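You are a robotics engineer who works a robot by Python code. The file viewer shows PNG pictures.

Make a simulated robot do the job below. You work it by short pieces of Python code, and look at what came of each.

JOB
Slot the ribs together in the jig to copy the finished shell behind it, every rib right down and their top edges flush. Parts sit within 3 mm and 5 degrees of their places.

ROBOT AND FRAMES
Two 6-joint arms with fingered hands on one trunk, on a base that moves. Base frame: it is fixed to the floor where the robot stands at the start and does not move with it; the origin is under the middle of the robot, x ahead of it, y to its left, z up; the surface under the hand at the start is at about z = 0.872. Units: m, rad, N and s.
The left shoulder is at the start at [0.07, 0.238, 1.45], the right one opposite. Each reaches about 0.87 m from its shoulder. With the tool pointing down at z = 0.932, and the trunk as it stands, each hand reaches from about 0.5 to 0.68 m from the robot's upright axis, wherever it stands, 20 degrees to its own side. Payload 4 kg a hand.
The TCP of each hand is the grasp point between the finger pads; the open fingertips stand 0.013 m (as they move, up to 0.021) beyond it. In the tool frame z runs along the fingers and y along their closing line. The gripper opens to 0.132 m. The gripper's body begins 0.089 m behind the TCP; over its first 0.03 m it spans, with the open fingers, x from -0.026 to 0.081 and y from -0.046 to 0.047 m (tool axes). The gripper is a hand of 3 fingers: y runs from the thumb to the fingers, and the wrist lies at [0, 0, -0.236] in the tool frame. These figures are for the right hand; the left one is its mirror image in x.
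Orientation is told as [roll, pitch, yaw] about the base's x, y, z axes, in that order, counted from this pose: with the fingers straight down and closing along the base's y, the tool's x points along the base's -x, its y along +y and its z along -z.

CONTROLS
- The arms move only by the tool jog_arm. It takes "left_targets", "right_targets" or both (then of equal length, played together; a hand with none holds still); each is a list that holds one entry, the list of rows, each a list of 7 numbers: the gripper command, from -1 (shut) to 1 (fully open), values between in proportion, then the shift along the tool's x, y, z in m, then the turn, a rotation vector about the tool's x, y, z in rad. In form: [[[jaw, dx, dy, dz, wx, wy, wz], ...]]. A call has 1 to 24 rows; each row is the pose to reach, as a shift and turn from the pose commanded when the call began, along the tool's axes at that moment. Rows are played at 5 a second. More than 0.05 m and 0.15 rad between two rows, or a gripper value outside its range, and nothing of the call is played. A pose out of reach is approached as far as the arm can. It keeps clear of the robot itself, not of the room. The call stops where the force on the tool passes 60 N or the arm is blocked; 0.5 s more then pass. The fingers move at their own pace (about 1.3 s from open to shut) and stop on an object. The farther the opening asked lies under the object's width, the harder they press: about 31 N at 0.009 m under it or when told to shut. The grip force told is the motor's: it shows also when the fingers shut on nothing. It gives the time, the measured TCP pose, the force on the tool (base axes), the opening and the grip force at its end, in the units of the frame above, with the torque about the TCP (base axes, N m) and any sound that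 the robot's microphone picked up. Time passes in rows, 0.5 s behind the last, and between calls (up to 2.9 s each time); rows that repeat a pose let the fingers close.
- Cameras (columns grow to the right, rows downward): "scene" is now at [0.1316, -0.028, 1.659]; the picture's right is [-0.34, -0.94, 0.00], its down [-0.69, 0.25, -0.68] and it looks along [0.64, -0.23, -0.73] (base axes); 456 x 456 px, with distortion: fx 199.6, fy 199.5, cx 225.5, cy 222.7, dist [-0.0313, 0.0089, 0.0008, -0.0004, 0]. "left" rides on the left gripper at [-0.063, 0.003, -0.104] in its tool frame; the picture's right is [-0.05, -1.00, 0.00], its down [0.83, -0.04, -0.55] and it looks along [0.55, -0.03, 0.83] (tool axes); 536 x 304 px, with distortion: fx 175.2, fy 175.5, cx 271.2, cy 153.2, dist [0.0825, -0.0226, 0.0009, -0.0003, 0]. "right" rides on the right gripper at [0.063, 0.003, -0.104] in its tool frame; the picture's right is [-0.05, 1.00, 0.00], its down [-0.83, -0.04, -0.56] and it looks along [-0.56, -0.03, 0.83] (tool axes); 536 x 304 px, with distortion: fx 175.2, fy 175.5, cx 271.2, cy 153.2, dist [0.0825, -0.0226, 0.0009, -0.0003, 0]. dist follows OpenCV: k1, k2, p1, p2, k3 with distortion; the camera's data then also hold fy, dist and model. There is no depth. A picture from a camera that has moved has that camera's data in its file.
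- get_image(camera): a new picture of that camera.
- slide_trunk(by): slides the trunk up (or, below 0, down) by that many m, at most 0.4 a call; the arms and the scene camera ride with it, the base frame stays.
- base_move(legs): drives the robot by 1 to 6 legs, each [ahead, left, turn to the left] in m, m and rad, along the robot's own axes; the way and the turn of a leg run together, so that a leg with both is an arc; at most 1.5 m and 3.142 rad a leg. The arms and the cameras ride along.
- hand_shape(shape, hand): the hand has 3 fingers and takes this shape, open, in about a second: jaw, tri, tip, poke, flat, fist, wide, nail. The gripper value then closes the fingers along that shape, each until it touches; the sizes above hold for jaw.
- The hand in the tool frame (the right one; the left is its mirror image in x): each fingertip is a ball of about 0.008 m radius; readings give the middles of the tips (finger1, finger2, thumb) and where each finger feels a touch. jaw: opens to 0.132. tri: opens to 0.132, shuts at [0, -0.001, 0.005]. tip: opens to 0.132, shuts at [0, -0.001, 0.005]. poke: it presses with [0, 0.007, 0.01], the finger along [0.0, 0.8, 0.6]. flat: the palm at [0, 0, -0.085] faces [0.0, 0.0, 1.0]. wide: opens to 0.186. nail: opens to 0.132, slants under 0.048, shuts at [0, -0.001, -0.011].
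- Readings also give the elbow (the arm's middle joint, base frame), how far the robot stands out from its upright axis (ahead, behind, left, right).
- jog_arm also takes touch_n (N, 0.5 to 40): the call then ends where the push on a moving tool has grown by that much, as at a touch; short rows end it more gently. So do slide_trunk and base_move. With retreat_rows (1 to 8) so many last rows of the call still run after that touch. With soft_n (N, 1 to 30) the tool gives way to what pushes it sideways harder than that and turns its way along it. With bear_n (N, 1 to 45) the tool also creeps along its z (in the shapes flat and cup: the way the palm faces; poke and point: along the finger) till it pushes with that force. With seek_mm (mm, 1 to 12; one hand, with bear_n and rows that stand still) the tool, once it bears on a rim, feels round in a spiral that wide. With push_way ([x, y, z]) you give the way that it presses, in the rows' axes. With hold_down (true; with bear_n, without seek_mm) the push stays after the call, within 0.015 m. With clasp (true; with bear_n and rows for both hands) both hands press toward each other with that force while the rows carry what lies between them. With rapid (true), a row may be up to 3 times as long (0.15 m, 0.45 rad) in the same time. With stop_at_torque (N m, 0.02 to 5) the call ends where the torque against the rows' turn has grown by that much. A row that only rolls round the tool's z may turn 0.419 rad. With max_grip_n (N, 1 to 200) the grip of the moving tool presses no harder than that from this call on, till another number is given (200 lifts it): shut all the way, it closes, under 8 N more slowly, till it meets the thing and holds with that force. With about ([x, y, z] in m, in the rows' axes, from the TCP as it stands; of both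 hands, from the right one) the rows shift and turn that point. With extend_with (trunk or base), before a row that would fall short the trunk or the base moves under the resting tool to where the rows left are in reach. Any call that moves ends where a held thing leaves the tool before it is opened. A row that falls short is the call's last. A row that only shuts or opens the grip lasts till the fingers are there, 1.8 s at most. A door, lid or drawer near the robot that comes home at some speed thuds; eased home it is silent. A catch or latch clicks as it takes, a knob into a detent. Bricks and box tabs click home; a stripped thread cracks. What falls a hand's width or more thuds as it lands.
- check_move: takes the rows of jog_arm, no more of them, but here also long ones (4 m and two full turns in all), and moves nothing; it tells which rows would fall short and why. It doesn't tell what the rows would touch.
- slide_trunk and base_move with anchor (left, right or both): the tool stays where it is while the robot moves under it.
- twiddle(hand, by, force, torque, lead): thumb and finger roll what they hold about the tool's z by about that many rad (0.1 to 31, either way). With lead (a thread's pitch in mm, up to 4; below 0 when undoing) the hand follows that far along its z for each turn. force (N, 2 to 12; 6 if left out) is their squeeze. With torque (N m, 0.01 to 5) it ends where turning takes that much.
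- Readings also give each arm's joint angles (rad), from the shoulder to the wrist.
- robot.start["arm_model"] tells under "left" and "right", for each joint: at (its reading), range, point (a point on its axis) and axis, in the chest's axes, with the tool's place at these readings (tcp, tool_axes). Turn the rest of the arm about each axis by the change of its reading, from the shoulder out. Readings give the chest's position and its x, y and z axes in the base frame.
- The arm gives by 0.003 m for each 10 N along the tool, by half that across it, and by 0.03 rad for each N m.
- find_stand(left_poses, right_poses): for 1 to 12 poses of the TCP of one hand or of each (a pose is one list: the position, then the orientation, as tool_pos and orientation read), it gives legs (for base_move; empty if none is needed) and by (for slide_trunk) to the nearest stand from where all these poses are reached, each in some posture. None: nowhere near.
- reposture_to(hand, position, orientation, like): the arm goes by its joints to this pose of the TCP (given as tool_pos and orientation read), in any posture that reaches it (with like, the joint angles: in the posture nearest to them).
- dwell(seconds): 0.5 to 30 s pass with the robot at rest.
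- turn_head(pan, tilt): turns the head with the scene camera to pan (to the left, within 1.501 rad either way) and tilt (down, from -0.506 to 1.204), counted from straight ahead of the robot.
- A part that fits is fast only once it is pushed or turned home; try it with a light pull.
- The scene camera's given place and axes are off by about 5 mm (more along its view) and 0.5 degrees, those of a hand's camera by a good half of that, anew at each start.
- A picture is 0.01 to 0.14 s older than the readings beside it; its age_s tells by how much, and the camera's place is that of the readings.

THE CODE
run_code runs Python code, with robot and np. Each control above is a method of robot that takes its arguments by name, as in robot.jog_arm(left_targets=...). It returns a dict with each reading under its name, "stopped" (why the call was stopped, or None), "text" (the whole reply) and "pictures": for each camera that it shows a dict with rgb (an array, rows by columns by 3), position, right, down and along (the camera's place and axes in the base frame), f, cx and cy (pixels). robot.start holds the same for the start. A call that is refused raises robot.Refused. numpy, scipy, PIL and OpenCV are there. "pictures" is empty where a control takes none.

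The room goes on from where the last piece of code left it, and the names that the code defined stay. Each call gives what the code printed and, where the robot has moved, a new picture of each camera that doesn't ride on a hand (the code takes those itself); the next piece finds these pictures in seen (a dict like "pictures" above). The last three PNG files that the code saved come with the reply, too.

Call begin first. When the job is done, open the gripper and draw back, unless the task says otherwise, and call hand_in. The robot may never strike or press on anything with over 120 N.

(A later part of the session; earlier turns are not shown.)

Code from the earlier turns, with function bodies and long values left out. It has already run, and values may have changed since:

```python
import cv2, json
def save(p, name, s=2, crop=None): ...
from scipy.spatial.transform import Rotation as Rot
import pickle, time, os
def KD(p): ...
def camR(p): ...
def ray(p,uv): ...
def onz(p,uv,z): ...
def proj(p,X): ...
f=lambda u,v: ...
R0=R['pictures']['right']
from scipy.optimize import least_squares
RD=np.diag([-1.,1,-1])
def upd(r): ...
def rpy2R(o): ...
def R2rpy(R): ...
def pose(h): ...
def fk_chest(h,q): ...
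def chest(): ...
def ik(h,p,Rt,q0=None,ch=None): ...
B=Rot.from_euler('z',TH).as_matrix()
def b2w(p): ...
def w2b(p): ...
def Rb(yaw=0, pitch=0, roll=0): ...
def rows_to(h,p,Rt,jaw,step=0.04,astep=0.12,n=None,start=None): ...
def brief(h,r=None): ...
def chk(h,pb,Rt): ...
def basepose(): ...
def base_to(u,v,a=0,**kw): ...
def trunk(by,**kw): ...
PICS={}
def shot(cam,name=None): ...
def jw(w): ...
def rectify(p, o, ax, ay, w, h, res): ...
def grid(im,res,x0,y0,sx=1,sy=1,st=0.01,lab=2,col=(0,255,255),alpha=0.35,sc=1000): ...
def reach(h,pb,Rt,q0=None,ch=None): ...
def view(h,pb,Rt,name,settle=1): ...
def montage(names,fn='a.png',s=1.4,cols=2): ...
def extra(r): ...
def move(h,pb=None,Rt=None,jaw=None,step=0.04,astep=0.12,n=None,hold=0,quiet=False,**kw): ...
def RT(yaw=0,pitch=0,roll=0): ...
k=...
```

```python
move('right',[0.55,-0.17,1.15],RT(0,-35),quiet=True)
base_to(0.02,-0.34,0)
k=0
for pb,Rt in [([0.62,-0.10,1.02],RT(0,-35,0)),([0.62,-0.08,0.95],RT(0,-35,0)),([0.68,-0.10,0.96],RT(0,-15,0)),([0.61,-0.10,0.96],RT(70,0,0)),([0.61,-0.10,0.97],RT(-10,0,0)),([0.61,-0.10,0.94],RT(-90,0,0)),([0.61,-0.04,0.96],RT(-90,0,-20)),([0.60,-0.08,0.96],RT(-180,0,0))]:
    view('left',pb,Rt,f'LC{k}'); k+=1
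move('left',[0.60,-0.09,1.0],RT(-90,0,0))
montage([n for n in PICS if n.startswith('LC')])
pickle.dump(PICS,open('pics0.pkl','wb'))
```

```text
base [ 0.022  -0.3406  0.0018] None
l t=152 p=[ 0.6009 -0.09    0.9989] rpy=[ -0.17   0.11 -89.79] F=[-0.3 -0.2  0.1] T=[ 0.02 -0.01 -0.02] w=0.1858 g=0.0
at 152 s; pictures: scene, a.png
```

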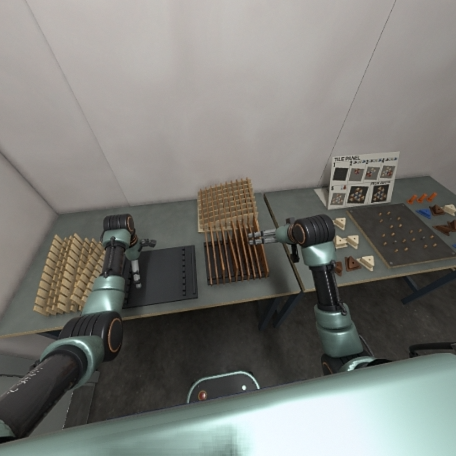

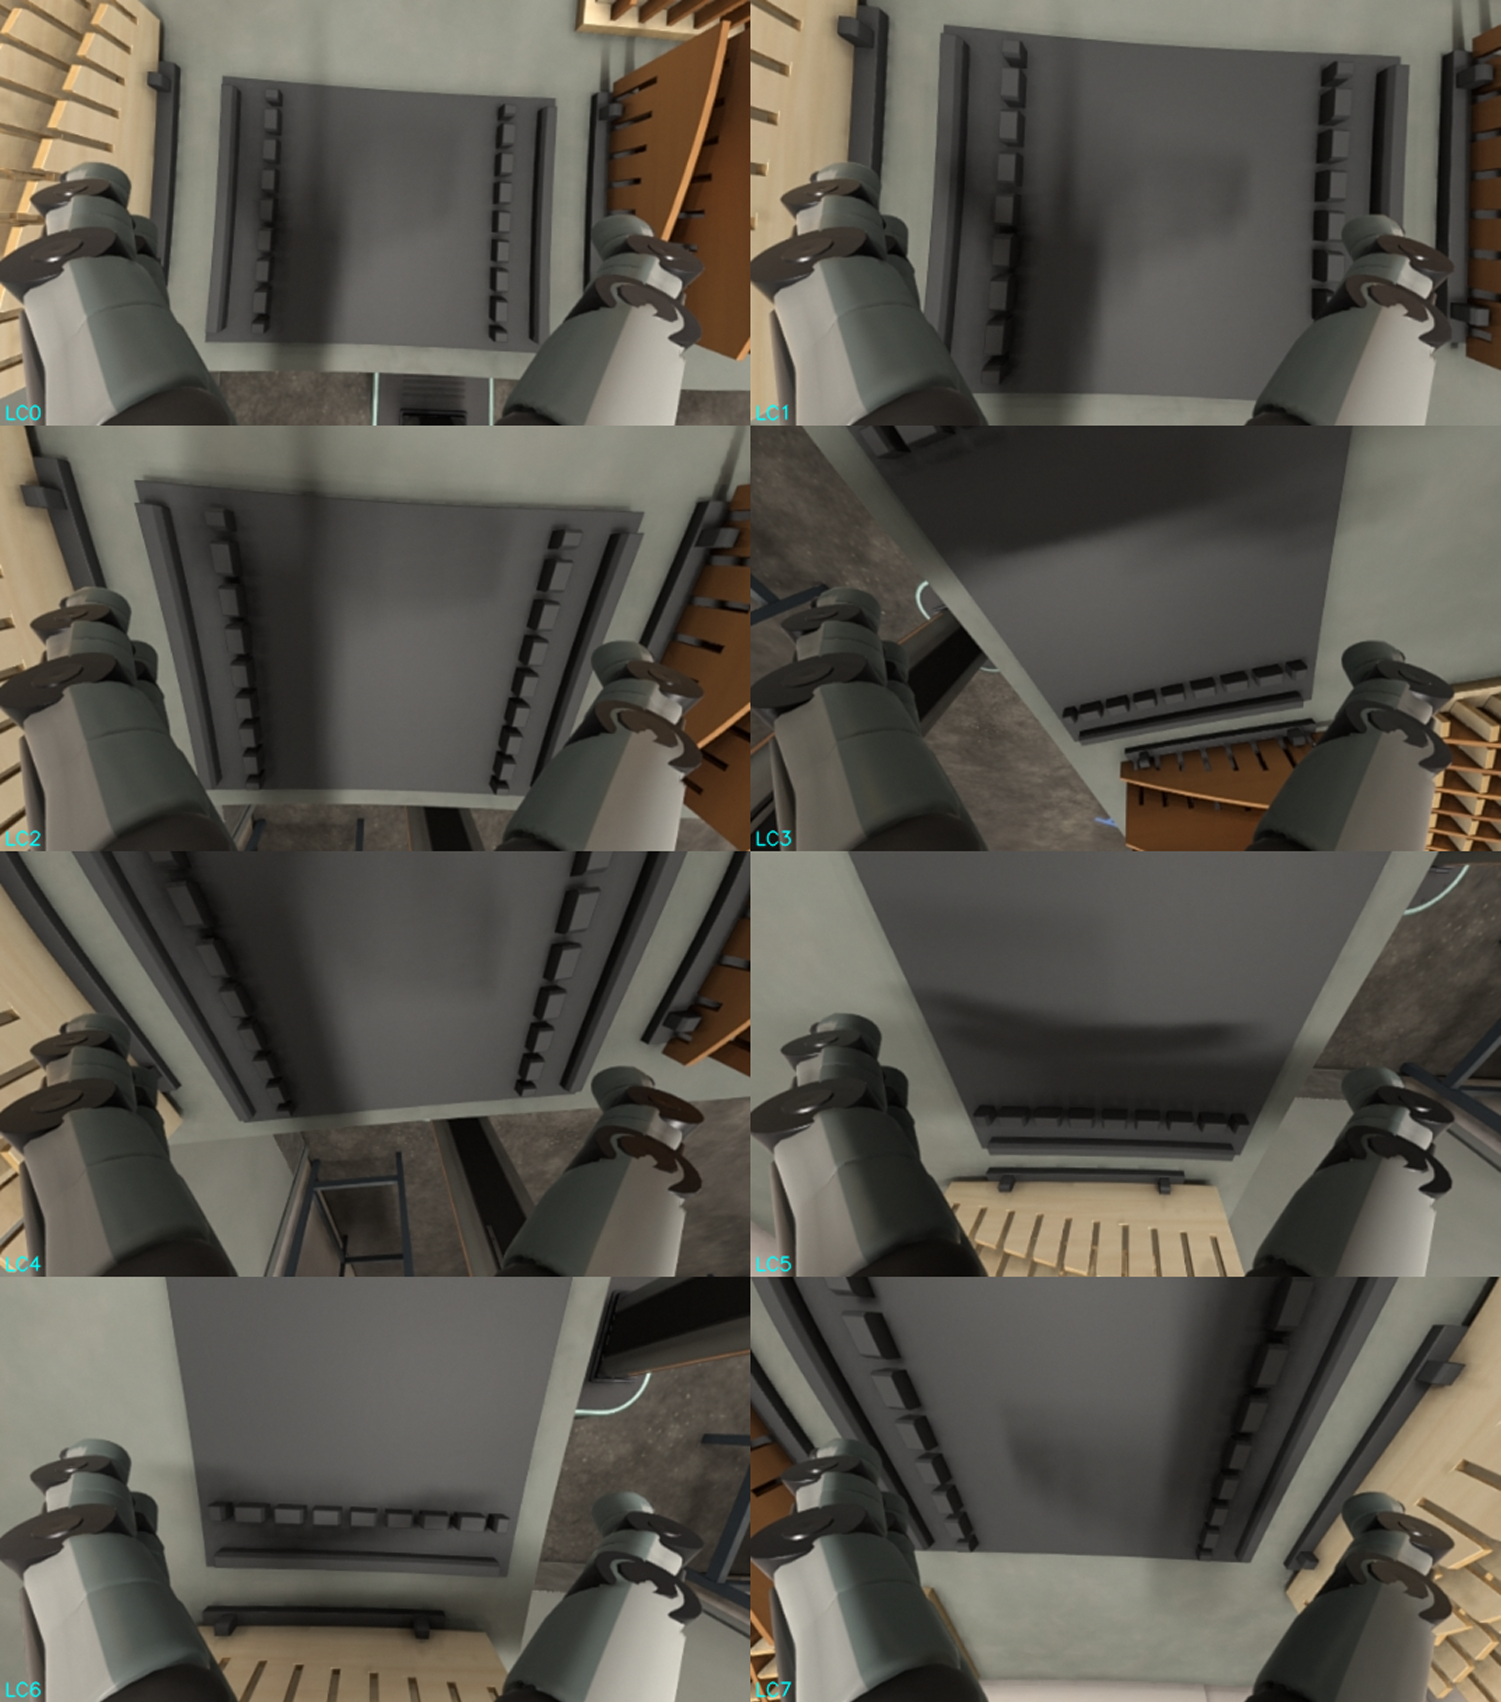

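```python
def enh(im,lo=0,hi=140): return np.clip((im.astype(float)-lo)/(hi-lo)*255,0,255).astype(np.uint8)
a=enh(PICS['LC6']['rgb'][145:225,135:385]); b=enh(PICS['RC6']['rgb'][0:100,40:290]); 
save(np.vstack([a,b]),'a.png',6)
a=enh(PICS['LC1']['rgb'][5:200,120:220]); b=enh(PICS['LC1']['rgb'][5:200,385:485]); c=enh(PICS['LC7']['rgb'][5:200,50:170])
save(np.hstack([a,b,c]),'b.png',5)
save(np.vstack([R0['rgb'][40:170,400:536],PICS['LB4']['rgb'][0:130,60:196]]),'c.png',6)
```

```text
at 152 s; pictures: a.png, b.png, c.png
```

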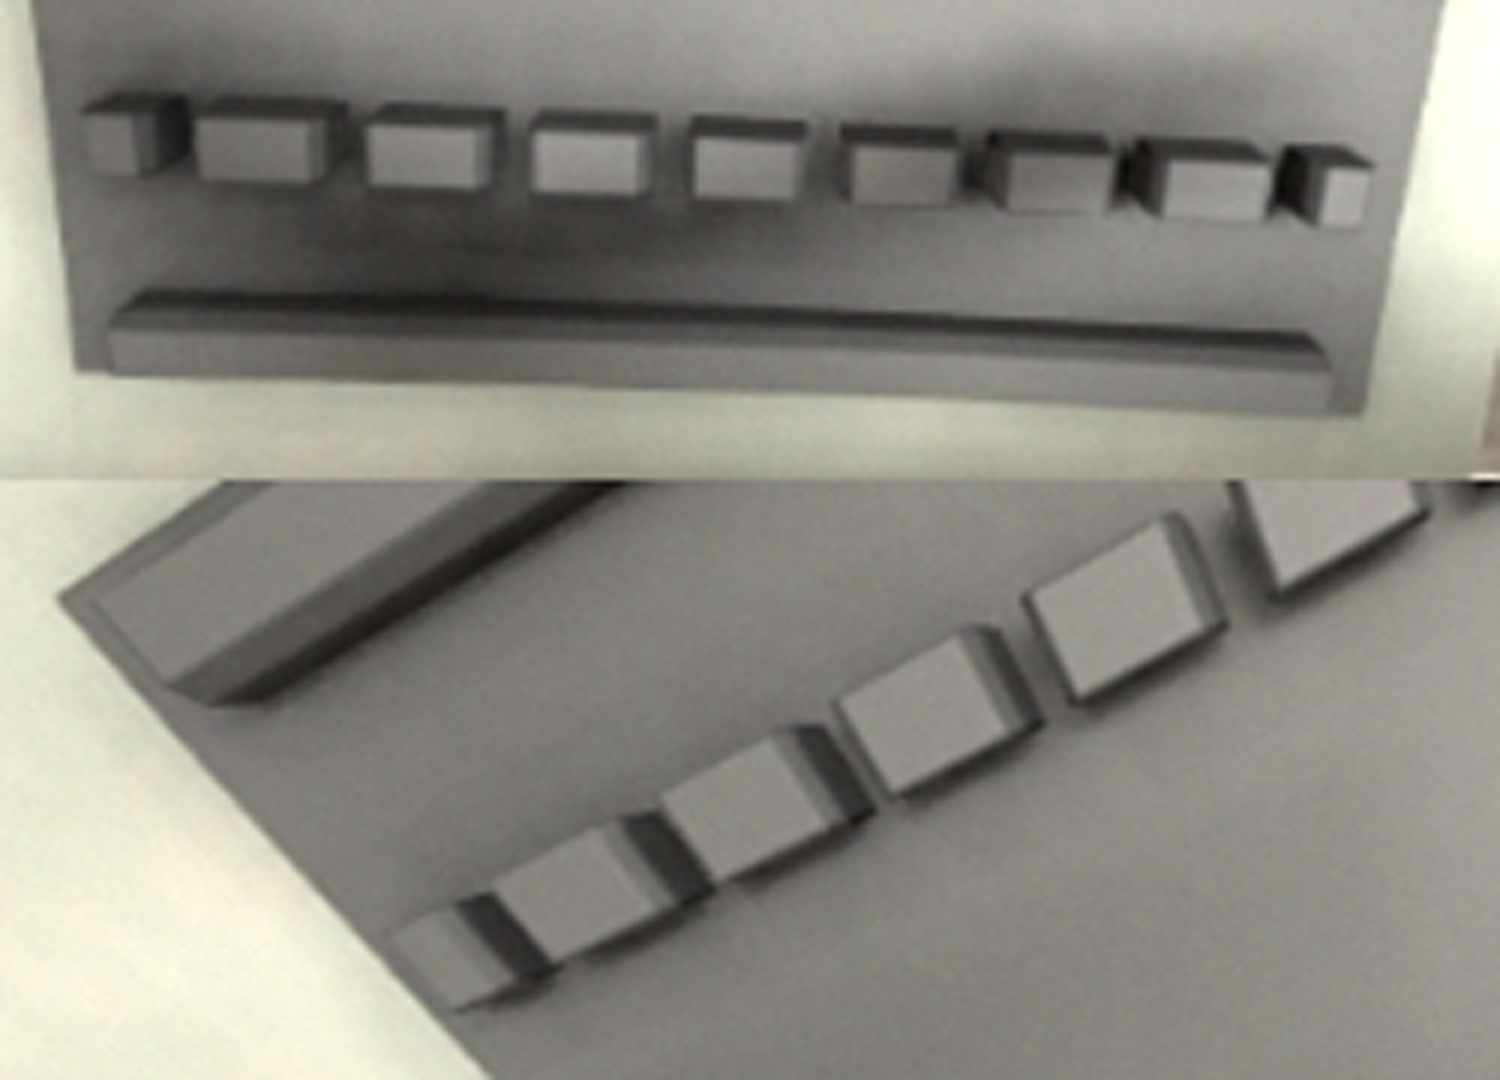

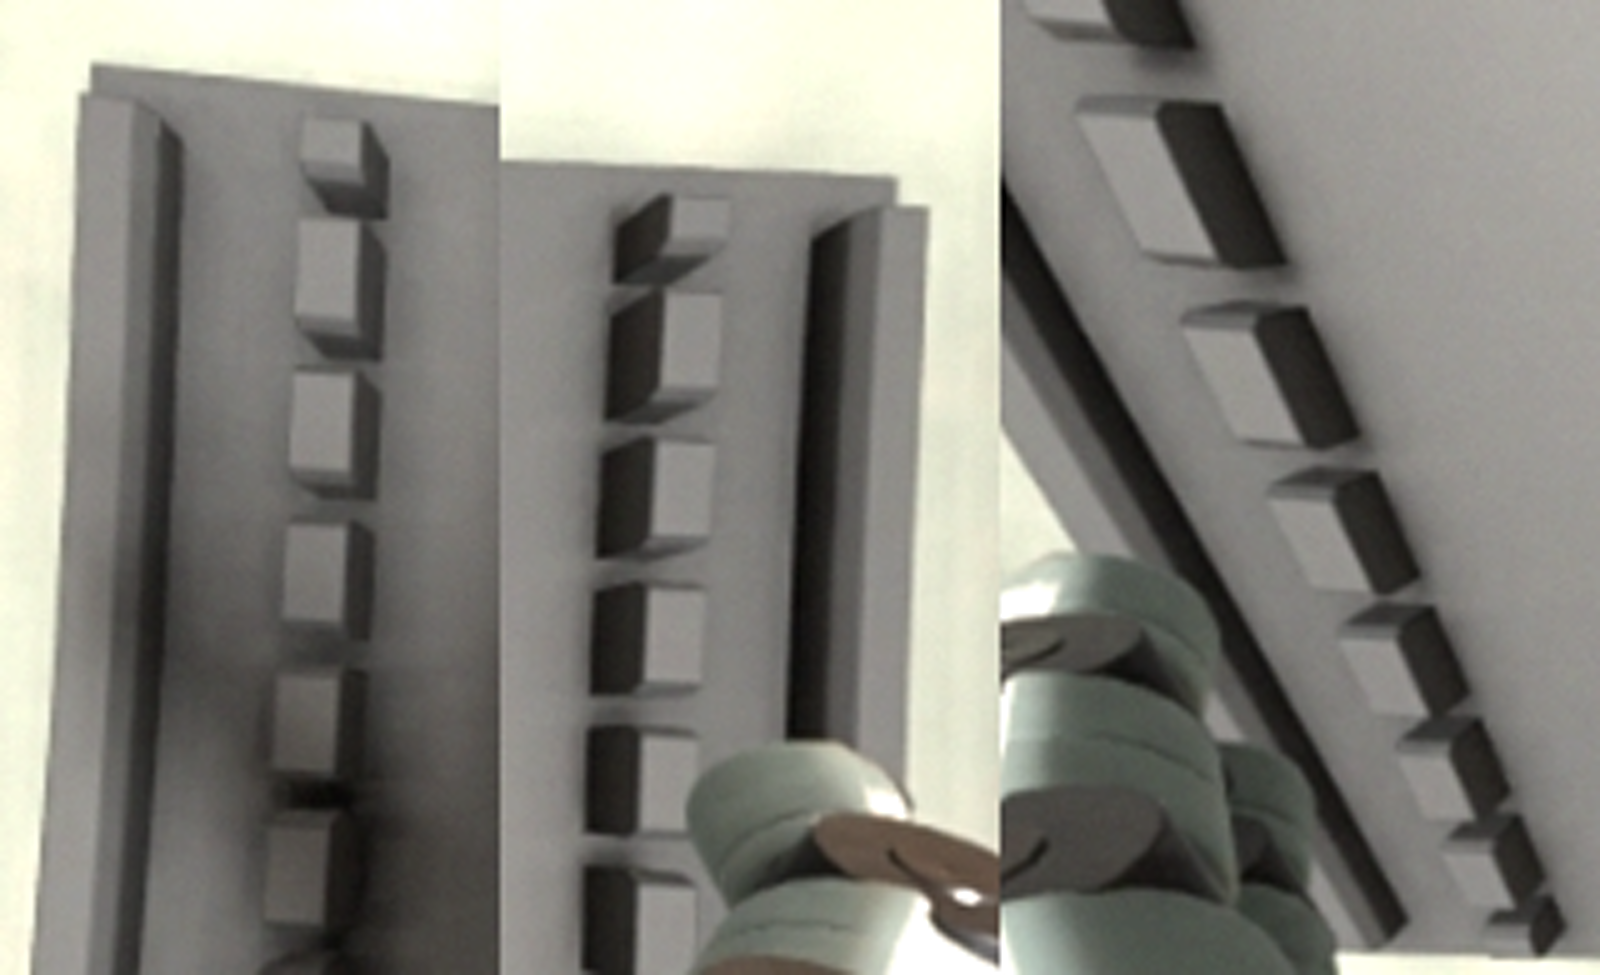

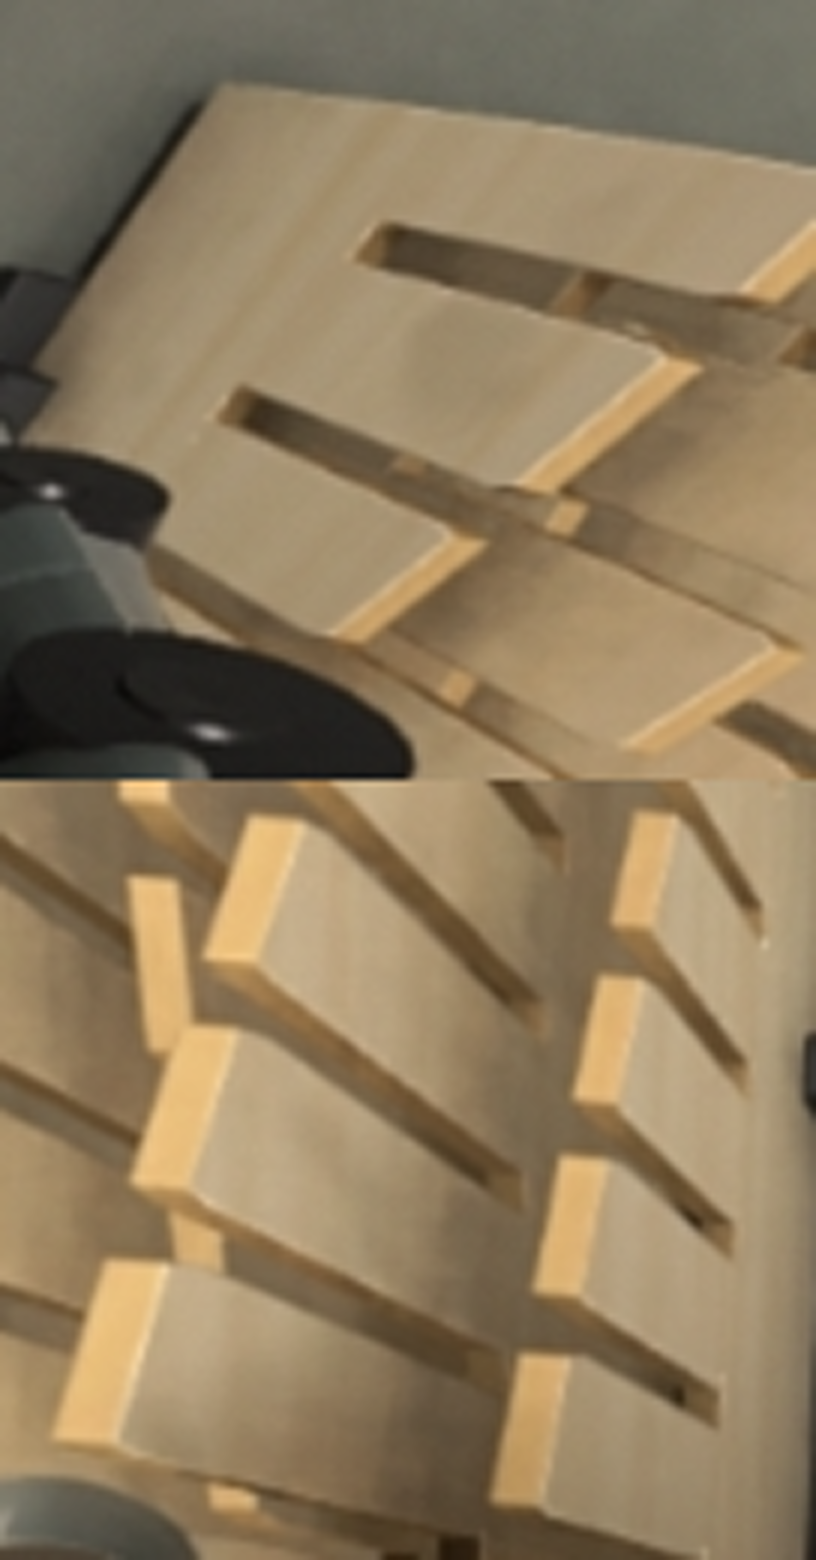

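```python
import importlib
for m in('numba','torch','trimesh','matplotlib','skimage'): print(m,importlib.util.find_spec(m) is not None)
print(os.cpu_count()); import shutil; print(shutil.which('gcc'),shutil.which('cc'))
def top(p,z,u0,u1,v0,v1,res=0.0004,g=True,e=None):
    im=rectify(p,b2w([u1,v1,z]),b2w([0,-1,0]),b2w([-1,0,0]),v1-v0,u1-u0,res)
    if e: im=enh(im,*e)
    return grid(im,res,v1,u1,-1,-1,alpha=0.2) if g else im
save(top(PICS['LC0'],0.892,0.46,0.77,-0.30,0.09,0.0003,e=(0,150)),'a.png',1)
save(top(PICS['RC0'],0.892,0.46,0.77,-0.30,0.09,0.0003,e=(0,150)),'b.png',1)
```

```text
numba False
torch False
trimesh False
matplotlib False
skimage False
2
None None
at 152 s; pictures: a.png, b.png
```

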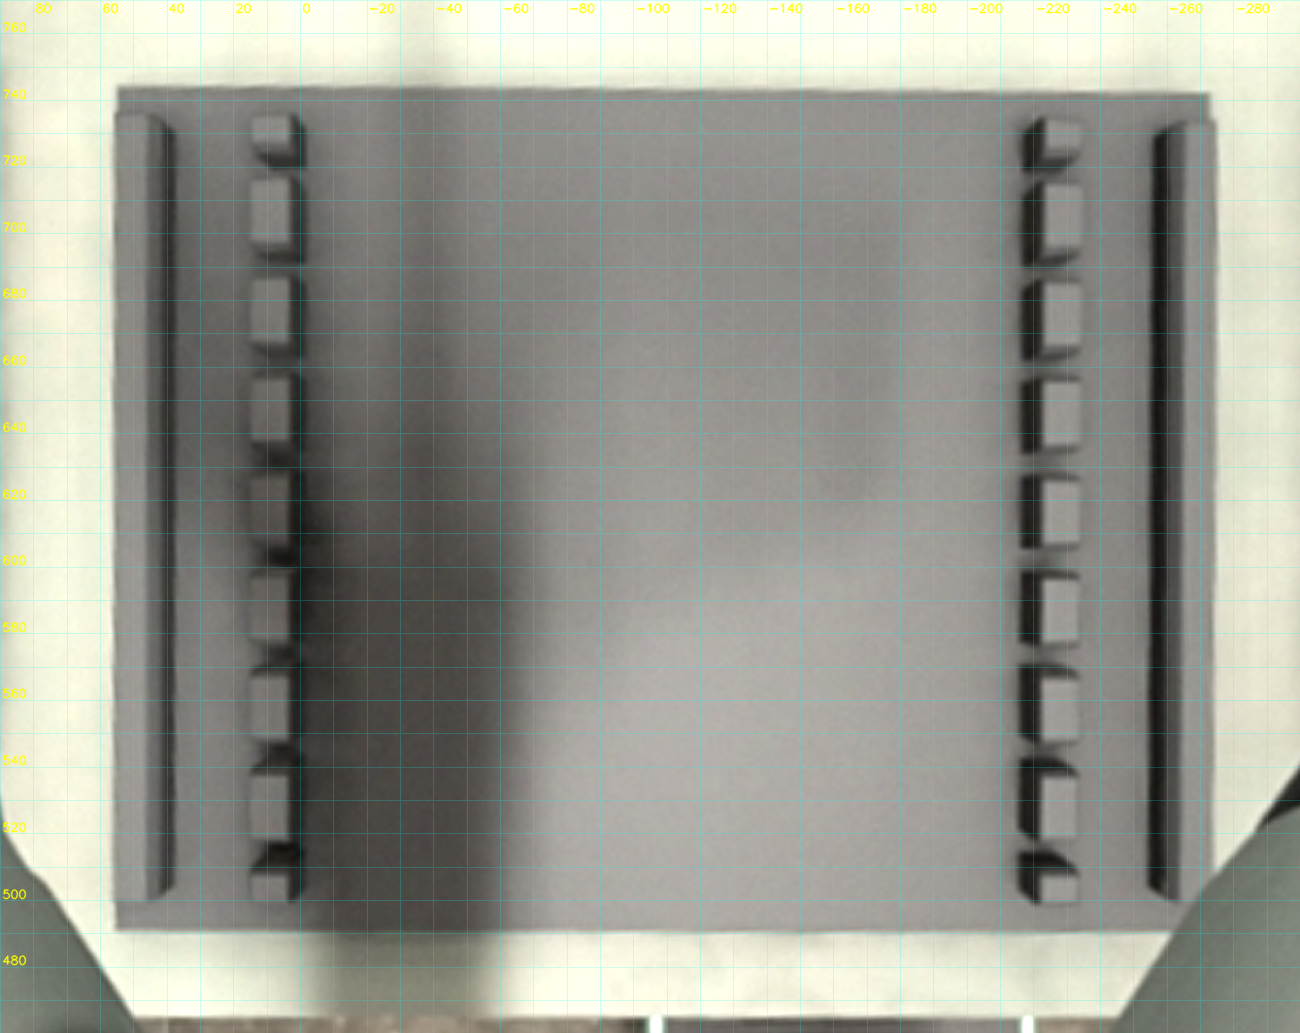

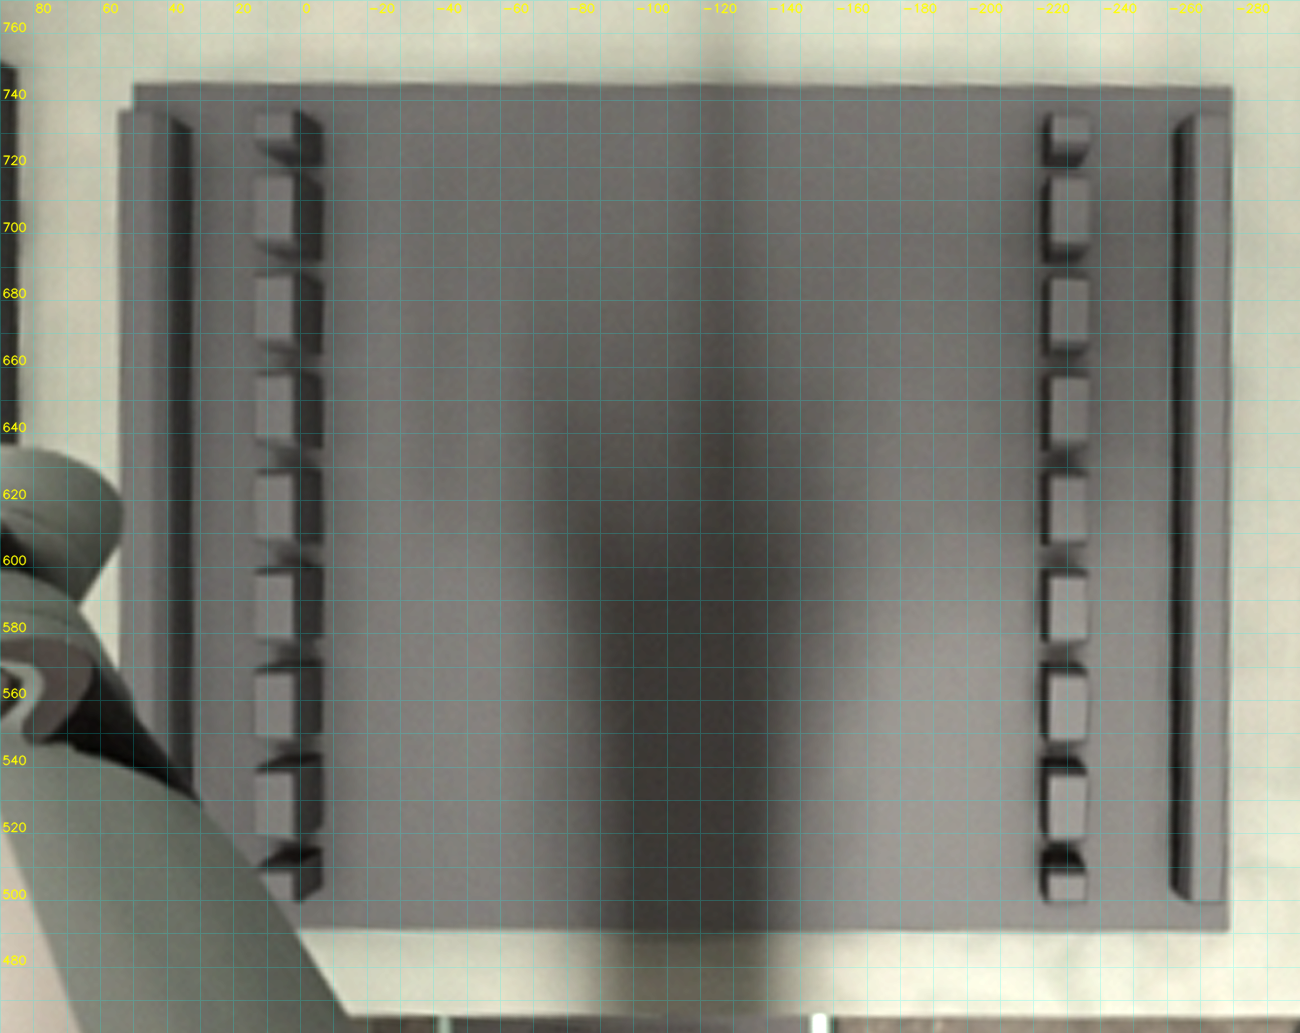

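```python
from scipy.spatial import ConvexHull, cKDTree
from scipy.ndimage import map_coordinates, gaussian_filter1d
HE={'left':np.zeros(6),'right':np.zeros(6),'scene':np.zeros(6)}
DP={}   # per picture corrections
def polymask(polys,s=1.4,dil=5):
    m=np.zeros((304,536),np.uint8)
    for q in polys: cv2.fillPoly(m,[np.round(np.array(q)/s).astype(np.int32)],1)
    return cv2.dilate(m,np.ones((dil*2+1,)*2,np.uint8))>0
MASK={('left','wide'):polymask([[(30,190),(60,165),(100,160),(133,175),(135,212),(158,225),(165,290),(205,350),(238,426),(0,426),(0,260),(35,225)],[(590,235),(620,212),(652,225),(655,240),(700,255),(705,330),(685,360),(683,426),(500,426),(505,400),(560,330),(598,280)]]),
('right','wide'):polymask([[(92,222),(125,207),(158,220),(155,265),(190,320),(240,400),(252,426),(60,426),(55,340),(36,325),(38,255)],[(615,175),(650,155),(688,165),(716,190),(715,235),(747,260),(720,300),(720,426),(505,426),(510,390),(585,290),(590,225),(615,210)]])}
def camof(n): return PICS[n].get('cam') or {'L':'left','R':'right','S':'scene'}[n[0].upper()]
def fixp(p,cam,he=None,dp=None):
    he=HE[cam] if he is None else he; d=he+(0 if dp is None else dp)
    Rc=camR(p); q=dict(p); q['position']=np.array(p['position'])+Rc@d[:3]; Rn=Rc@Rot.from_rotvec(d[3:]).as_matrix()
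    q['right'],q['down'],q['along']=Rn.T; return q
def P(n): return fixp(PICS[n],camof(n),dp=DP.get(n))
def getmask(n):
    if 'mask' in PICS[n]: return PICS[n]['mask']
    c=camof(n); return MASK.get((c,PICS[n]['st'].get(c+'_shape')))
def planes(solids,shrink=0.0002):
    E=[]
    for V in solids:
        e=ConvexHull(V,qhull_options='QJ').equations; _,i=np.unique(np.round(e[:,:3],2),axis=0,return_index=True); e=e[i].copy(); e[:,3]+=shrink; E.append(e)
    m=max(len(e) for e in E); return np.array([np.vstack([e]+[e[:1]]*(m-len(e))) for e in E],np.float32)
def visible(o,X,E):
    out=np.ones(len(X),bool)
    if E is None: return out
    N=E[...,:3]; d0=(N@o.astype(np.float32)+E[...,3])
    for a in range(0,len(X),400):
        D=(X[a:a+400]-o).astype(np.float32); dn=np.einsum('pk,sfk->psf',D,N); dn[np.abs(dn)<1e-9]=1e-9
        t=-d0[None]/dn; tin=np.where(dn<0,t,-1e9).max(2); tout=np.where(dn>0,t,1e9).min(2)
        out[a:a+400]=~((tin<tout)&(tin<1)&(tout>0)).any(1)
    return out
def samples(segs,ds):
    I=[];T=[]
    for i,(a,b) in enumerate(segs):
        n=max(1,int(np.linalg.norm(b-a)/ds)); I+= [i]*n; T+=list((np.arange(n)+.5)/n)
    return np.array(I),np.array(T)
def spts(segs,I,T): return segs[I,0]+(segs[I,1]-segs[I,0])*T[:,None]
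def measure(n,segs,I,T,E,rad,sep,use=None,gmin=4,p=None):
    p=p or P(n); X=spts(segs,I,T); dX=segs[I,1]-segs[I,0]; dX/=np.linalg.norm(dX,axis=1,keepdims=True)
    uv=proj(p,b2w(X)); H,W=p['rgb'].shape[:2]
    ok=(uv[:,0]>4)&(uv[:,0]<W-5)&(uv[:,1]>4)&(uv[:,1]<H-5); m=getmask(n)
    if m is not None: ok[ok]&=~m[uv[ok,1].astype(int),uv[ok,0].astype(int)]
    k=np.where(ok)[0]; k=k[visible(w2b(p['position']),X[k],E)]
    if len(k)<3: return None
    uv=uv[k]; tg=proj(p,b2w(X[k]+dX[k]*0.001))-uv; tl=np.linalg.norm(tg,axis=1); tg/=tl[:,None]; nr=np.c_[-tg[:,1],tg[:,0]]
    good=np.ones(len(k),bool) if use is None else use[I[k]].copy()
    good&=tl*np.linalg.norm(segs[I[k],1]-segs[I[k],0],axis=1)*1000>2.5
    if sep>0:
        pr=cKDTree(uv).query_pairs(sep+2,output_type='ndarray'); pr=np.vstack([pr,pr[:,::-1]]); a,b=pr.T
        dd=uv[b]-uv[a]; dn=np.abs((dd*nr[a]).sum(1)); dt=np.abs((dd*tg[a]).sum(1))
        bad=(I[k][a]!=I[k][b])&(dn<sep)&(dn>0.35)&(dt<2)&(np.abs((tg[a]*tg[b]).sum(1))>0.8); good[a[bad]]=False
    k,uv,tg,nr=k[good],uv[good],tg[good],nr[good]
    if len(k)<3: return None
    s=np.arange(-rad-1.5,rad+1.51,0.25); img=p['rgb'].astype(np.float32); pf=0
    for o in(-0.7,0,0.7):
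        Q=(uv[:,None]+nr[:,None]*s[None,:,None]+tg[:,None]*o).astype(np.float32); pf=pf+cv2.remap(img,Q[...,0],Q[...,1],cv2.INTER_CUBIC)/3
    g=np.linalg.norm(gaussian_filter1d(pf,2.0,axis=1,order=1,mode='nearest'),axis=2)*4/np.sqrt(3)
    pk=np.zeros_like(g,bool); pk[:,1:-1]=(g[:,1:-1]>g[:,:-2])&(g[:,1:-1]>=g[:,2:]); pk&=np.abs(s)[None]<=rad
    sc=np.where(pk,g*np.exp(-0.5*(s/(rad*0.7))**2),0); j=sc.argmax(1).clip(1,len(s)-2); r=np.arange(len(k))
    g0,g1,g2=g[r,j-1],g[r,j],g[r,j+1]; off=s[j]+0.25*0.5*(g0-g2)/np.minimum(g0-2*g1+g2,-1e-6)
    ok=(sc[r,j]>0)&(g1>gmin)
    return dict(k=k[ok],uv=(uv+nr*off[:,None])[ok],nr=nr[ok],w=np.clip(g1[ok]/12,0.3,1))
def fit(model,th,free,names,rads=(4,3,2,1.5,1.5),sep=2.0,ds=0.004,he=(),dp=(0.0004,0.001),prior=None,gmin=4,verbose=True,sig=0.3):
    th=dict(th); th0=dict(th); prior=prior or {}
    for it,rad in enumerate(rads):
        out=model(th); segs,sol=out[:2]; use=out[2] if len(out)>2 else None; E=planes(sol) if sol else None; I,T=samples(segs,ds)
        Ms={n:measure(n,segs,I,T,E,rad,sep,use,gmin) for n in names}; Ms={n:m for n,m in Ms.items() if m is not None and len(m['k'])>3}
        nn=list(Ms); nf=len(free); NP=nf+6*len(he)+(6*len(nn) if dp else 0)
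        dXs=[]; X0=spts(segs,I,T)
        for f in free:
            t2=dict(th); t2[f]+=1e-5; dXs.append((spts(model(t2)[0],I,T)-X0)/1e-5)
        dXs=np.array(dXs).reshape(nf,len(I),3); Js=[];rs=[];ws=[];own=[]
        for a,n in enumerate(nn):
            m=Ms[n]; c=camof(n); X=X0[m['k']]; d0=DP.get(n,np.zeros(6)) ; p=fixp(PICS[n],c,dp=d0)
            f0=(proj(p,b2w(X))*m['nr']).sum(1); r=(m['uv']*m['nr']).sum(1)-f0
            G=np.array([((proj(p,b2w(X+np.eye(3)[i]*1e-5))*m['nr']).sum(1)-f0)/1e-5 for i in range(3)]).T
            J=np.zeros((len(X),NP)); J[:,:nf]=np.einsum('fpk,pk->pf',dXs[:,m['k']],G)
            if dp or c in he:
                Jc=np.array([((proj(fixp(PICS[n],c,dp=d0+np.eye(6)[i]*1e-5),b2w(X))*m['nr']).sum(1)-f0)/1e-5 for i in range(6)]).T
                if c in he: o=nf+6*he.index(c); J[:,o:o+6]=Jc
                if dp: o=nf+6*len(he)+6*a; J[:,o:o+6]=Jc
            Js.append(J);rs.append(r);ws.append(m['w']);own+= [a]*len(r)
        J=np.vstack(Js);r=np.concatenate(rs);w0=np.concatenate(ws);own=np.array(own)
        ps=np.array([prior.get(f,0.02) for f in free]+[0.005]*0); x0=np.array([th[f]-th0[f] for f in free])
        for c in he: ps=np.r_[ps,[0.004]*3,[0.007]*3]; x0=np.r_[x0,HE[c]]
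        if dp:
            for n in nn: ps=np.r_[ps,[dp[0]]*3,[dp[1]]*3]; x0=np.r_[x0,DP.get(n,np.zeros(6))]
        x=np.zeros(NP); SG=0.8
        for q in range(8):
            e=r-J@x; c_=max(sig,rad*0.5*0.7**q); w=w0/(1+(e/c_)**2)/SG**2
            A=J.T@(J*w[:,None])+np.diag(1/ps**2); x=np.linalg.solve(A,J.T@(w*r)-x0/ps**2)
        for i,f in enumerate(free): th[f]+=x[i]
        for i,c in enumerate(he): HE[c]=HE[c]+x[nf+6*i:nf+6*i+6]
        if dp:
            for a,n in enumerate(nn): o=nf+6*len(he)+6*a; DP[n]=DP.get(n,np.zeros(6))+x[o:o+6]
        e=r-J@x
        if verbose: print(f'it{it} n={len(r)} med|e|={np.median(np.abs(e)):.3f} inl={np.mean(np.abs(e)<0.5):.2f}')
    sd=np.sqrt(np.diag(np.linalg.inv(A)))[:nf]
    fit.info=dict(sd=dict(zip(free,sd)),n=len(r),med=np.median(np.abs(e)),inl=np.mean(np.abs(e)<0.5),per={n:(int((own==a).sum()),round(float(np.median(np.abs(e[own==a]))),2)) for a,n in enumerate(nn)})
    return th
def overlay(n,out,s=3,crop=None,e=None,ds=0.0015,col=(0,255,255)):
    segs,sol=out[:2]; p=P(n); I,T=samples(segs,ds); X=spts(segs,I,T); uv=proj(p,b2w(X)); H,W=p['rgb'].shape[:2]
    k=np.where((uv[:,0]>0)&(uv[:,0]<W)&(uv[:,1]>0)&(uv[:,1]<H))[0]; k=k[visible(w2b(p['position']),X[k],planes(sol) if sol else None)]
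    im=p['rgb'] if e is None else enh(p['rgb'],*e); im=cv2.resize(im,None,fx=s,fy=s,interpolation=cv2.INTER_CUBIC)
    q=np.round((uv[k]+.5)*s-.5).astype(int); q=q[(q[:,0]<im.shape[1])&(q[:,1]<im.shape[0])]; im[q[:,1],q[:,0]]=col
    if crop: im=im[int(crop[1]*s):int(crop[3]*s),int(crop[0]*s):int(crop[2]*s)]
    return im
def prism(poly,ax,a,b):
    # poly: 2D pts in the two other axes (in order), extruded along axis ax
    poly=np.array(poly,float); A=np.insert(poly,ax,a,axis=1); Bq=np.insert(poly,ax,b,axis=1)
    return np.concatenate([np.stack([A,np.roll(A,-1,0)],1),np.stack([Bq,np.roll(Bq,-1,0),],1),np.stack([A,Bq],1)]),np.vstack([A,Bq])
def place(S,V,u,v,z,a):
    c,s=np.cos(a),np.sin(a); M=np.array([[c,-s,0],[s,c,0],[0,0,1]]); t=np.array([u,v,z])
    return np.concatenate(S)@M.T+t,[x@M.T+t for x in V]
def jig(t):
    S=[];V=[]
    def add(*a): s,v=prism(*a); S.append(s); V.append(v)
    add([(-t['pu'],-t['pv']),(t['pu'],-t['pv']),(t['pu'],t['pv']),(-t['pu'],t['pv'])],2,-t['pt'],0)
    g=t['gap']/2; h=t['h']; cw=t['cw']; ch=t['ch']
    for sg in(-1,1):
        for i in range(9):
            a=(i-4.5)*t['p']+g; b=(i-3.5)*t['p']-g
            L_=[(a+cw,h),(a,h-ch),(a,0)] if i>0 else [(-t['eu'],h),(-t['eu'],0)]
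            R_=[(b,0),(b,h-ch),(b-cw,h)] if i<8 else [(t['eu'],0),(t['eu'],h)]
            add(L_+R_,1,sg*t['cv']-t['ct']/2,sg*t['cv']+t['ct']/2)
        add([(sg*t['ri'],0),(sg*t['ro'],0),(sg*t['ro'],t['rh']),(sg*(t['ri']+t['rcw']),t['rh']),(sg*t['ri'],t['rh']-t['rch'])],0,-t['ru'],t['ru'])
    return place(S,V,t['u'],t['v'],t['z'],t['a'])
JG=dict(u=0.6178,v=-0.1108,z=0.878,a=-0.004,pu=0.134,pv=0.173,pt=0.006,gap=0.0066,h=0.015,cw=0.0018,ch=0.004,p=0.030,eu=0.119,cv=0.12,ct=0.012,ri=0.153,ro=0.166,rh=0.015,rcw=0.003,rch=0.006,ru=0.119)
save(np.vstack([overlay(n,jig(JG),2.5,e=(0,160)) for n in('LC1','RC6')]),'a.png',1)
```

```text
at 152 s; pictures: a.png
```

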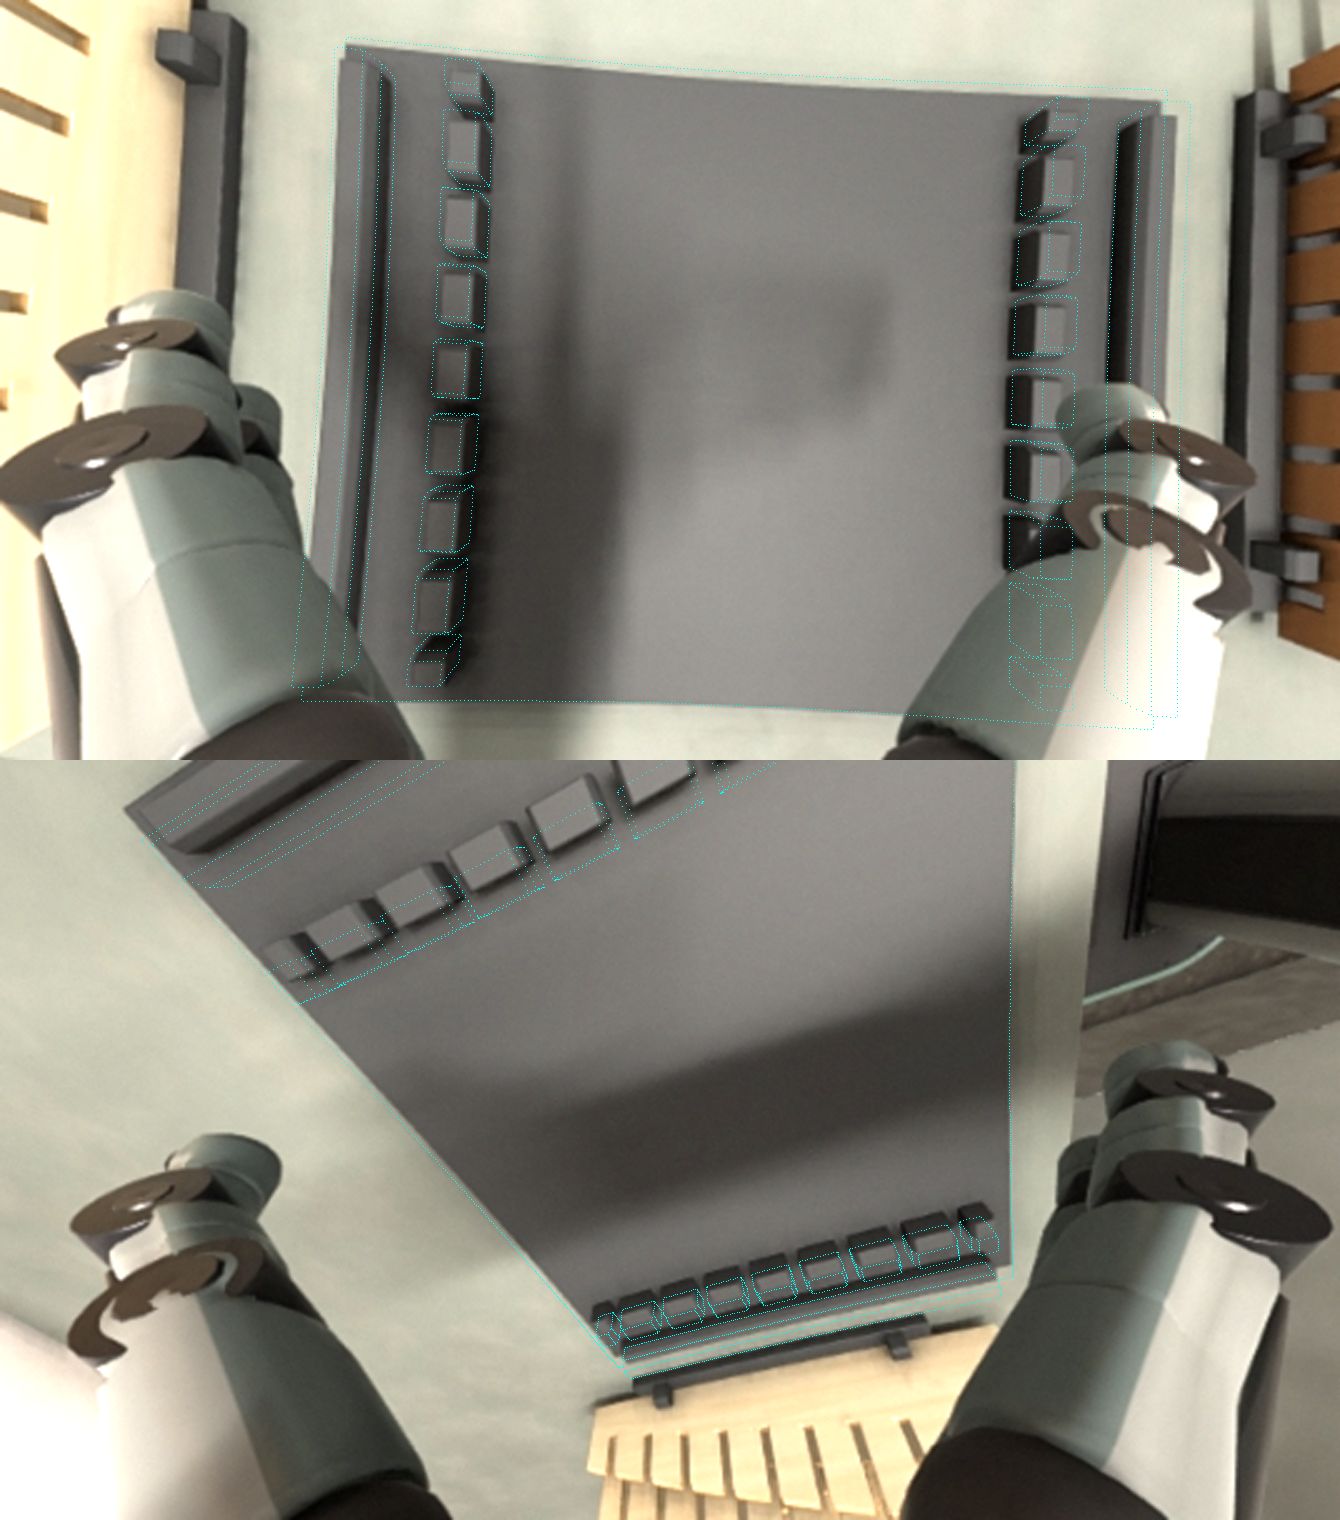

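```python
C={'BL':(1,1),'BR':(1,-1),'FL':(-1,1),'FR':(-1,-1)}
obs=[('RC0','BL',157,98),('RC0','BR',489,83),('RC0','FR',502,344),('RC1','BL',75,50),('RC1','BR',532,28),('RC2','BL',49,77),('RC2','BR',561,52),('RC2','FR',512,356),('RC3','FR',268,260),('RC3','BR',518,252),('RC5','BR',273,272),('RC6','BR',68,25),('RC6','BL',347,335),('RC6','FL',566,281),
('LC0','BL',223,76),('LC0','BR',555,99),('LC0','FL',206,341),('LC1','BL',194,25),('LC1','BR',650,56),('LC2','BL',135,54),('LC2','BR',644,87),('LC3','FR',325,316),('LC3','BR',561,274),('LC4','FL',241,271),('LC4','FR',582,242),('LC5','BL',232,296),('LC5','FL',492,302),('LC6','BL',207,290),('LC6','FL',508,299),('LC7','BL',502,285)]
def res(x):
    o=[]
    for n,c,a,b in obs:
        cam=camof(n); p=fixp(PICS[n],cam,he=x[6:12] if cam=='left' else x[12:18])
        l=np.array([C[c][0]*x[4],C[c][1]*x[5]]); X=[x[0]+l[0]-x[3]*l[1],x[1]+l[1]+x[3]*l[0],x[2]]
        o+=list(proj(p,b2w(X))[0]-((np.array([a,b])+.5)/1.4-.5))
    return np.r_[o,x[6:]/0.01]
s=least_squares(res,np.r_[0.6178,-0.1108,0.878,0,0.134,0.173,np.zeros(12)],loss='soft_l1',x_scale=0.001)
print(s.x); print(np.round(s.fun[:-12].reshape(-1,2),1).T)
```

```text
[ 0.6167 -0.1133  0.8692 -0.0024  0.1331  0.1741  0.0003  0.002   0.0087  0.0085  0.005  -0.0017  0.0027  0.0005  0.0084 -0.003  -0.0011 -0.0015]
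[[-0.7  0.  -0.2 -1.  -1.   1.7  1.6  0.1  0.2 -0.3  0.2  0.4 -1.5 -0.1  0.7  1.4 -1.2 -0.1  2.1  0.2 -0.4 -0.6 -0.3  3.  -3.  -0.3 -0.7  0.9  0.5 -2. ]
 [ 0.   0.3 -0.4  0.8 -0.  -0.7 -0.9 -0.4  0.5  0.2  1.5 -0.1 -0.6  1.2  1.1  0.6  1.4 -1.  -0.8  0.5 -0.1 -0.2 -1.1 -0.7 -0.9  0.4  1.  -0.   0.9 -0.8]]
at 152 s; pictures: none, as the robot has not moved
```

```python
HE['left']=s.x[6:12].copy(); HE['right']=s.x[12:18].copy(); JG.update(u=s.x[0],v=s.x[1],z=s.x[2],a=s.x[3],pu=s.x[4],pv=s.x[5])
JN=[f'LC{i}' for i in range(8)]+[f'RC{i}' for i in range(8)]+['LB1','LB2','LB4','LB5']
t0=time.time()
JG=fit(jig,JG,['u','v','z','a','pu','pv','ri','ro','cv','h','rh'],JN,rads=(6,5,4,3),sep=0,he=('left','right'),dp=(0.002,0.004),ds=0.005)
JG=fit(jig,JG,[k for k in JG if k not in('pt','p')],JN,rads=(2.5,2,1.5),sep=1.8,he=('left','right'),dp=(0.002,0.004))
print(time.time()-t0,{k:round(v,4) for k,v in JG.items()},HE); print(fit.info['per'])
for n in JN:
    p=fixp(PICS[n],camof(n)); Rc=camR(p); print(n,np.round(w2b(Rc@DP[n][:3])*1000,1),np.round(w2b(Rc@DP[n][3:])*1000,1))
save(np.vstack([overlay(n,jig(JG),2.5,e=(0,160)) for n in('LC1','RC6')]),'a.png',1)
```

```text
it0 n=13984 med|e|=0.264 inl=0.59
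it1 n=13735 med|e|=0.216 inl=0.66
it2 n=13688 med|e|=0.203 inl=0.67
it3 n=13544 med|e|=0.194 inl=0.70
it0 n=13708 med|e|=0.105 inl=0.90
it1 n=13878 med|e|=0.100 inl=0.95
it2 n=13779 med|e|=0.099 inl=0.95
3.2112221717834473 {'u': np.float64(0.6166), 'v': np.float64(-0.1132), 'z': np.float64(0.8726), 'a': np.float64(-0.0044), 'pu': np.float64(0.1348), 'pv': np.float64(0.1758), 'pt': 0.006, 'gap': np.float64(0.0067), 'h': np.float64(0.0139), 'cw': np.float64(0.0023), 'ch': np.float64(0.0019), 'p': 0.03, 'eu': np.float64(0.1209), 'cv': np.float64(0.1199), 'ct': np.float64(0.0114), 'ri': np.float64(0.156), 'ro': np.float64(0.1683), 'rh': np.float64(0.012), 'rcw': np.float64(0.0024), 'rch': np.float64(0.0037), 'ru': np.float64(0.1202)} {'left': array([ 0.0015, -0.0009,  0.0034, -0.004 ,  0.0036, -0.0006]), 'right': array([ 0.0021,  0.0007,  0.0044, -0.0062,  0.0014,  0.0011]), 'scene': array([0., 0., 0., 0., 0., 0.])}
{'LC0': (1029, 0.09), 'LC1': (732, 0.1), 'LC2': (964, 0.1), 'LC3': (568, 0.08), 'LC4': (739, 0.09), 'LC5': (521, 0.08), 'LC6': (601, 0.12), 'LC7': (740, 0.09), 'RC0': (756, 0.09), 'RC1': (707, 0.11), 'RC2': (880, 0.1), 'RC3': (528, 0.1), 'RC4': (491, 0.1), 'RC5': (734, 0.09), 'RC6': (690, 0.08), 'RC7': (780, 0.09), 'LB1': (470, 0.11), 'LB2': (492, 0.17), 'LB4': (871, 0.15), 'LB5': (486, 0.12)}
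LC0 [-0.5 -0.5  0.3] [-0.9  0.  -1. ]
LC1 [ 0.5 -0.1  1. ] [-0.6 -0.7  1.1]
LC2 [-0.7  1.  -0.6] [-1.1  1.9 -0.7]
LC3 [-1.3  1.3 -0.5] [-0.4  0.7 -0.3]
LC4 [-1.5 -0.9 -0.9] [-0.1  0.1 -0.4]
LC5 [-0.1 -0.3  0.3] [0.6 0.3 0.9]
LC6 [-1.   1.1 -0.1] [0.1 0.4 0.1]
LC7 [-0.9  0.5 -0.1] [-1.6  0.4  0.2]
RC0 [ 0.6 -0.3  0.5] [ 0.6 -1.6 -0.4]
RC1 [0.7 0.5 0.3] [-0.3 -1.2 -0.9]
RC2 [ 1.1 -1.  -0.7] [-1.   0.5 -1.1]
RC3 [ 0.8 -0.8  0.1] [ 0.7  1.  -0.2]
RC4 [-0.7 -0.5 -0.2] [-0.7  0.6 -0. ]
RC5 [ 1.2 -0.2  0.3] [ 0.9 -2.2  0. ]
RC6 [ 0.1 -0.3  0.4] [ 0.7 -1.3  0.7]
RC7 [ 1.  -0.   0.2] [-0.  -1.   1.3]
LB1 [ 0.2 -0.9 -0.3] [ 2.  -0.2 -0.2]
LB2 [ 0.3  0.8 -0.3] [-1.8 -1.   0.3]
LB4 [0.1 0.4 0.4] [-0.6  0.9 -0.3]
LB5 [-0.2  0.3 -0. ] [ 0.9 -0.8 -0.5]
at 152 s; pictures: a.png
```

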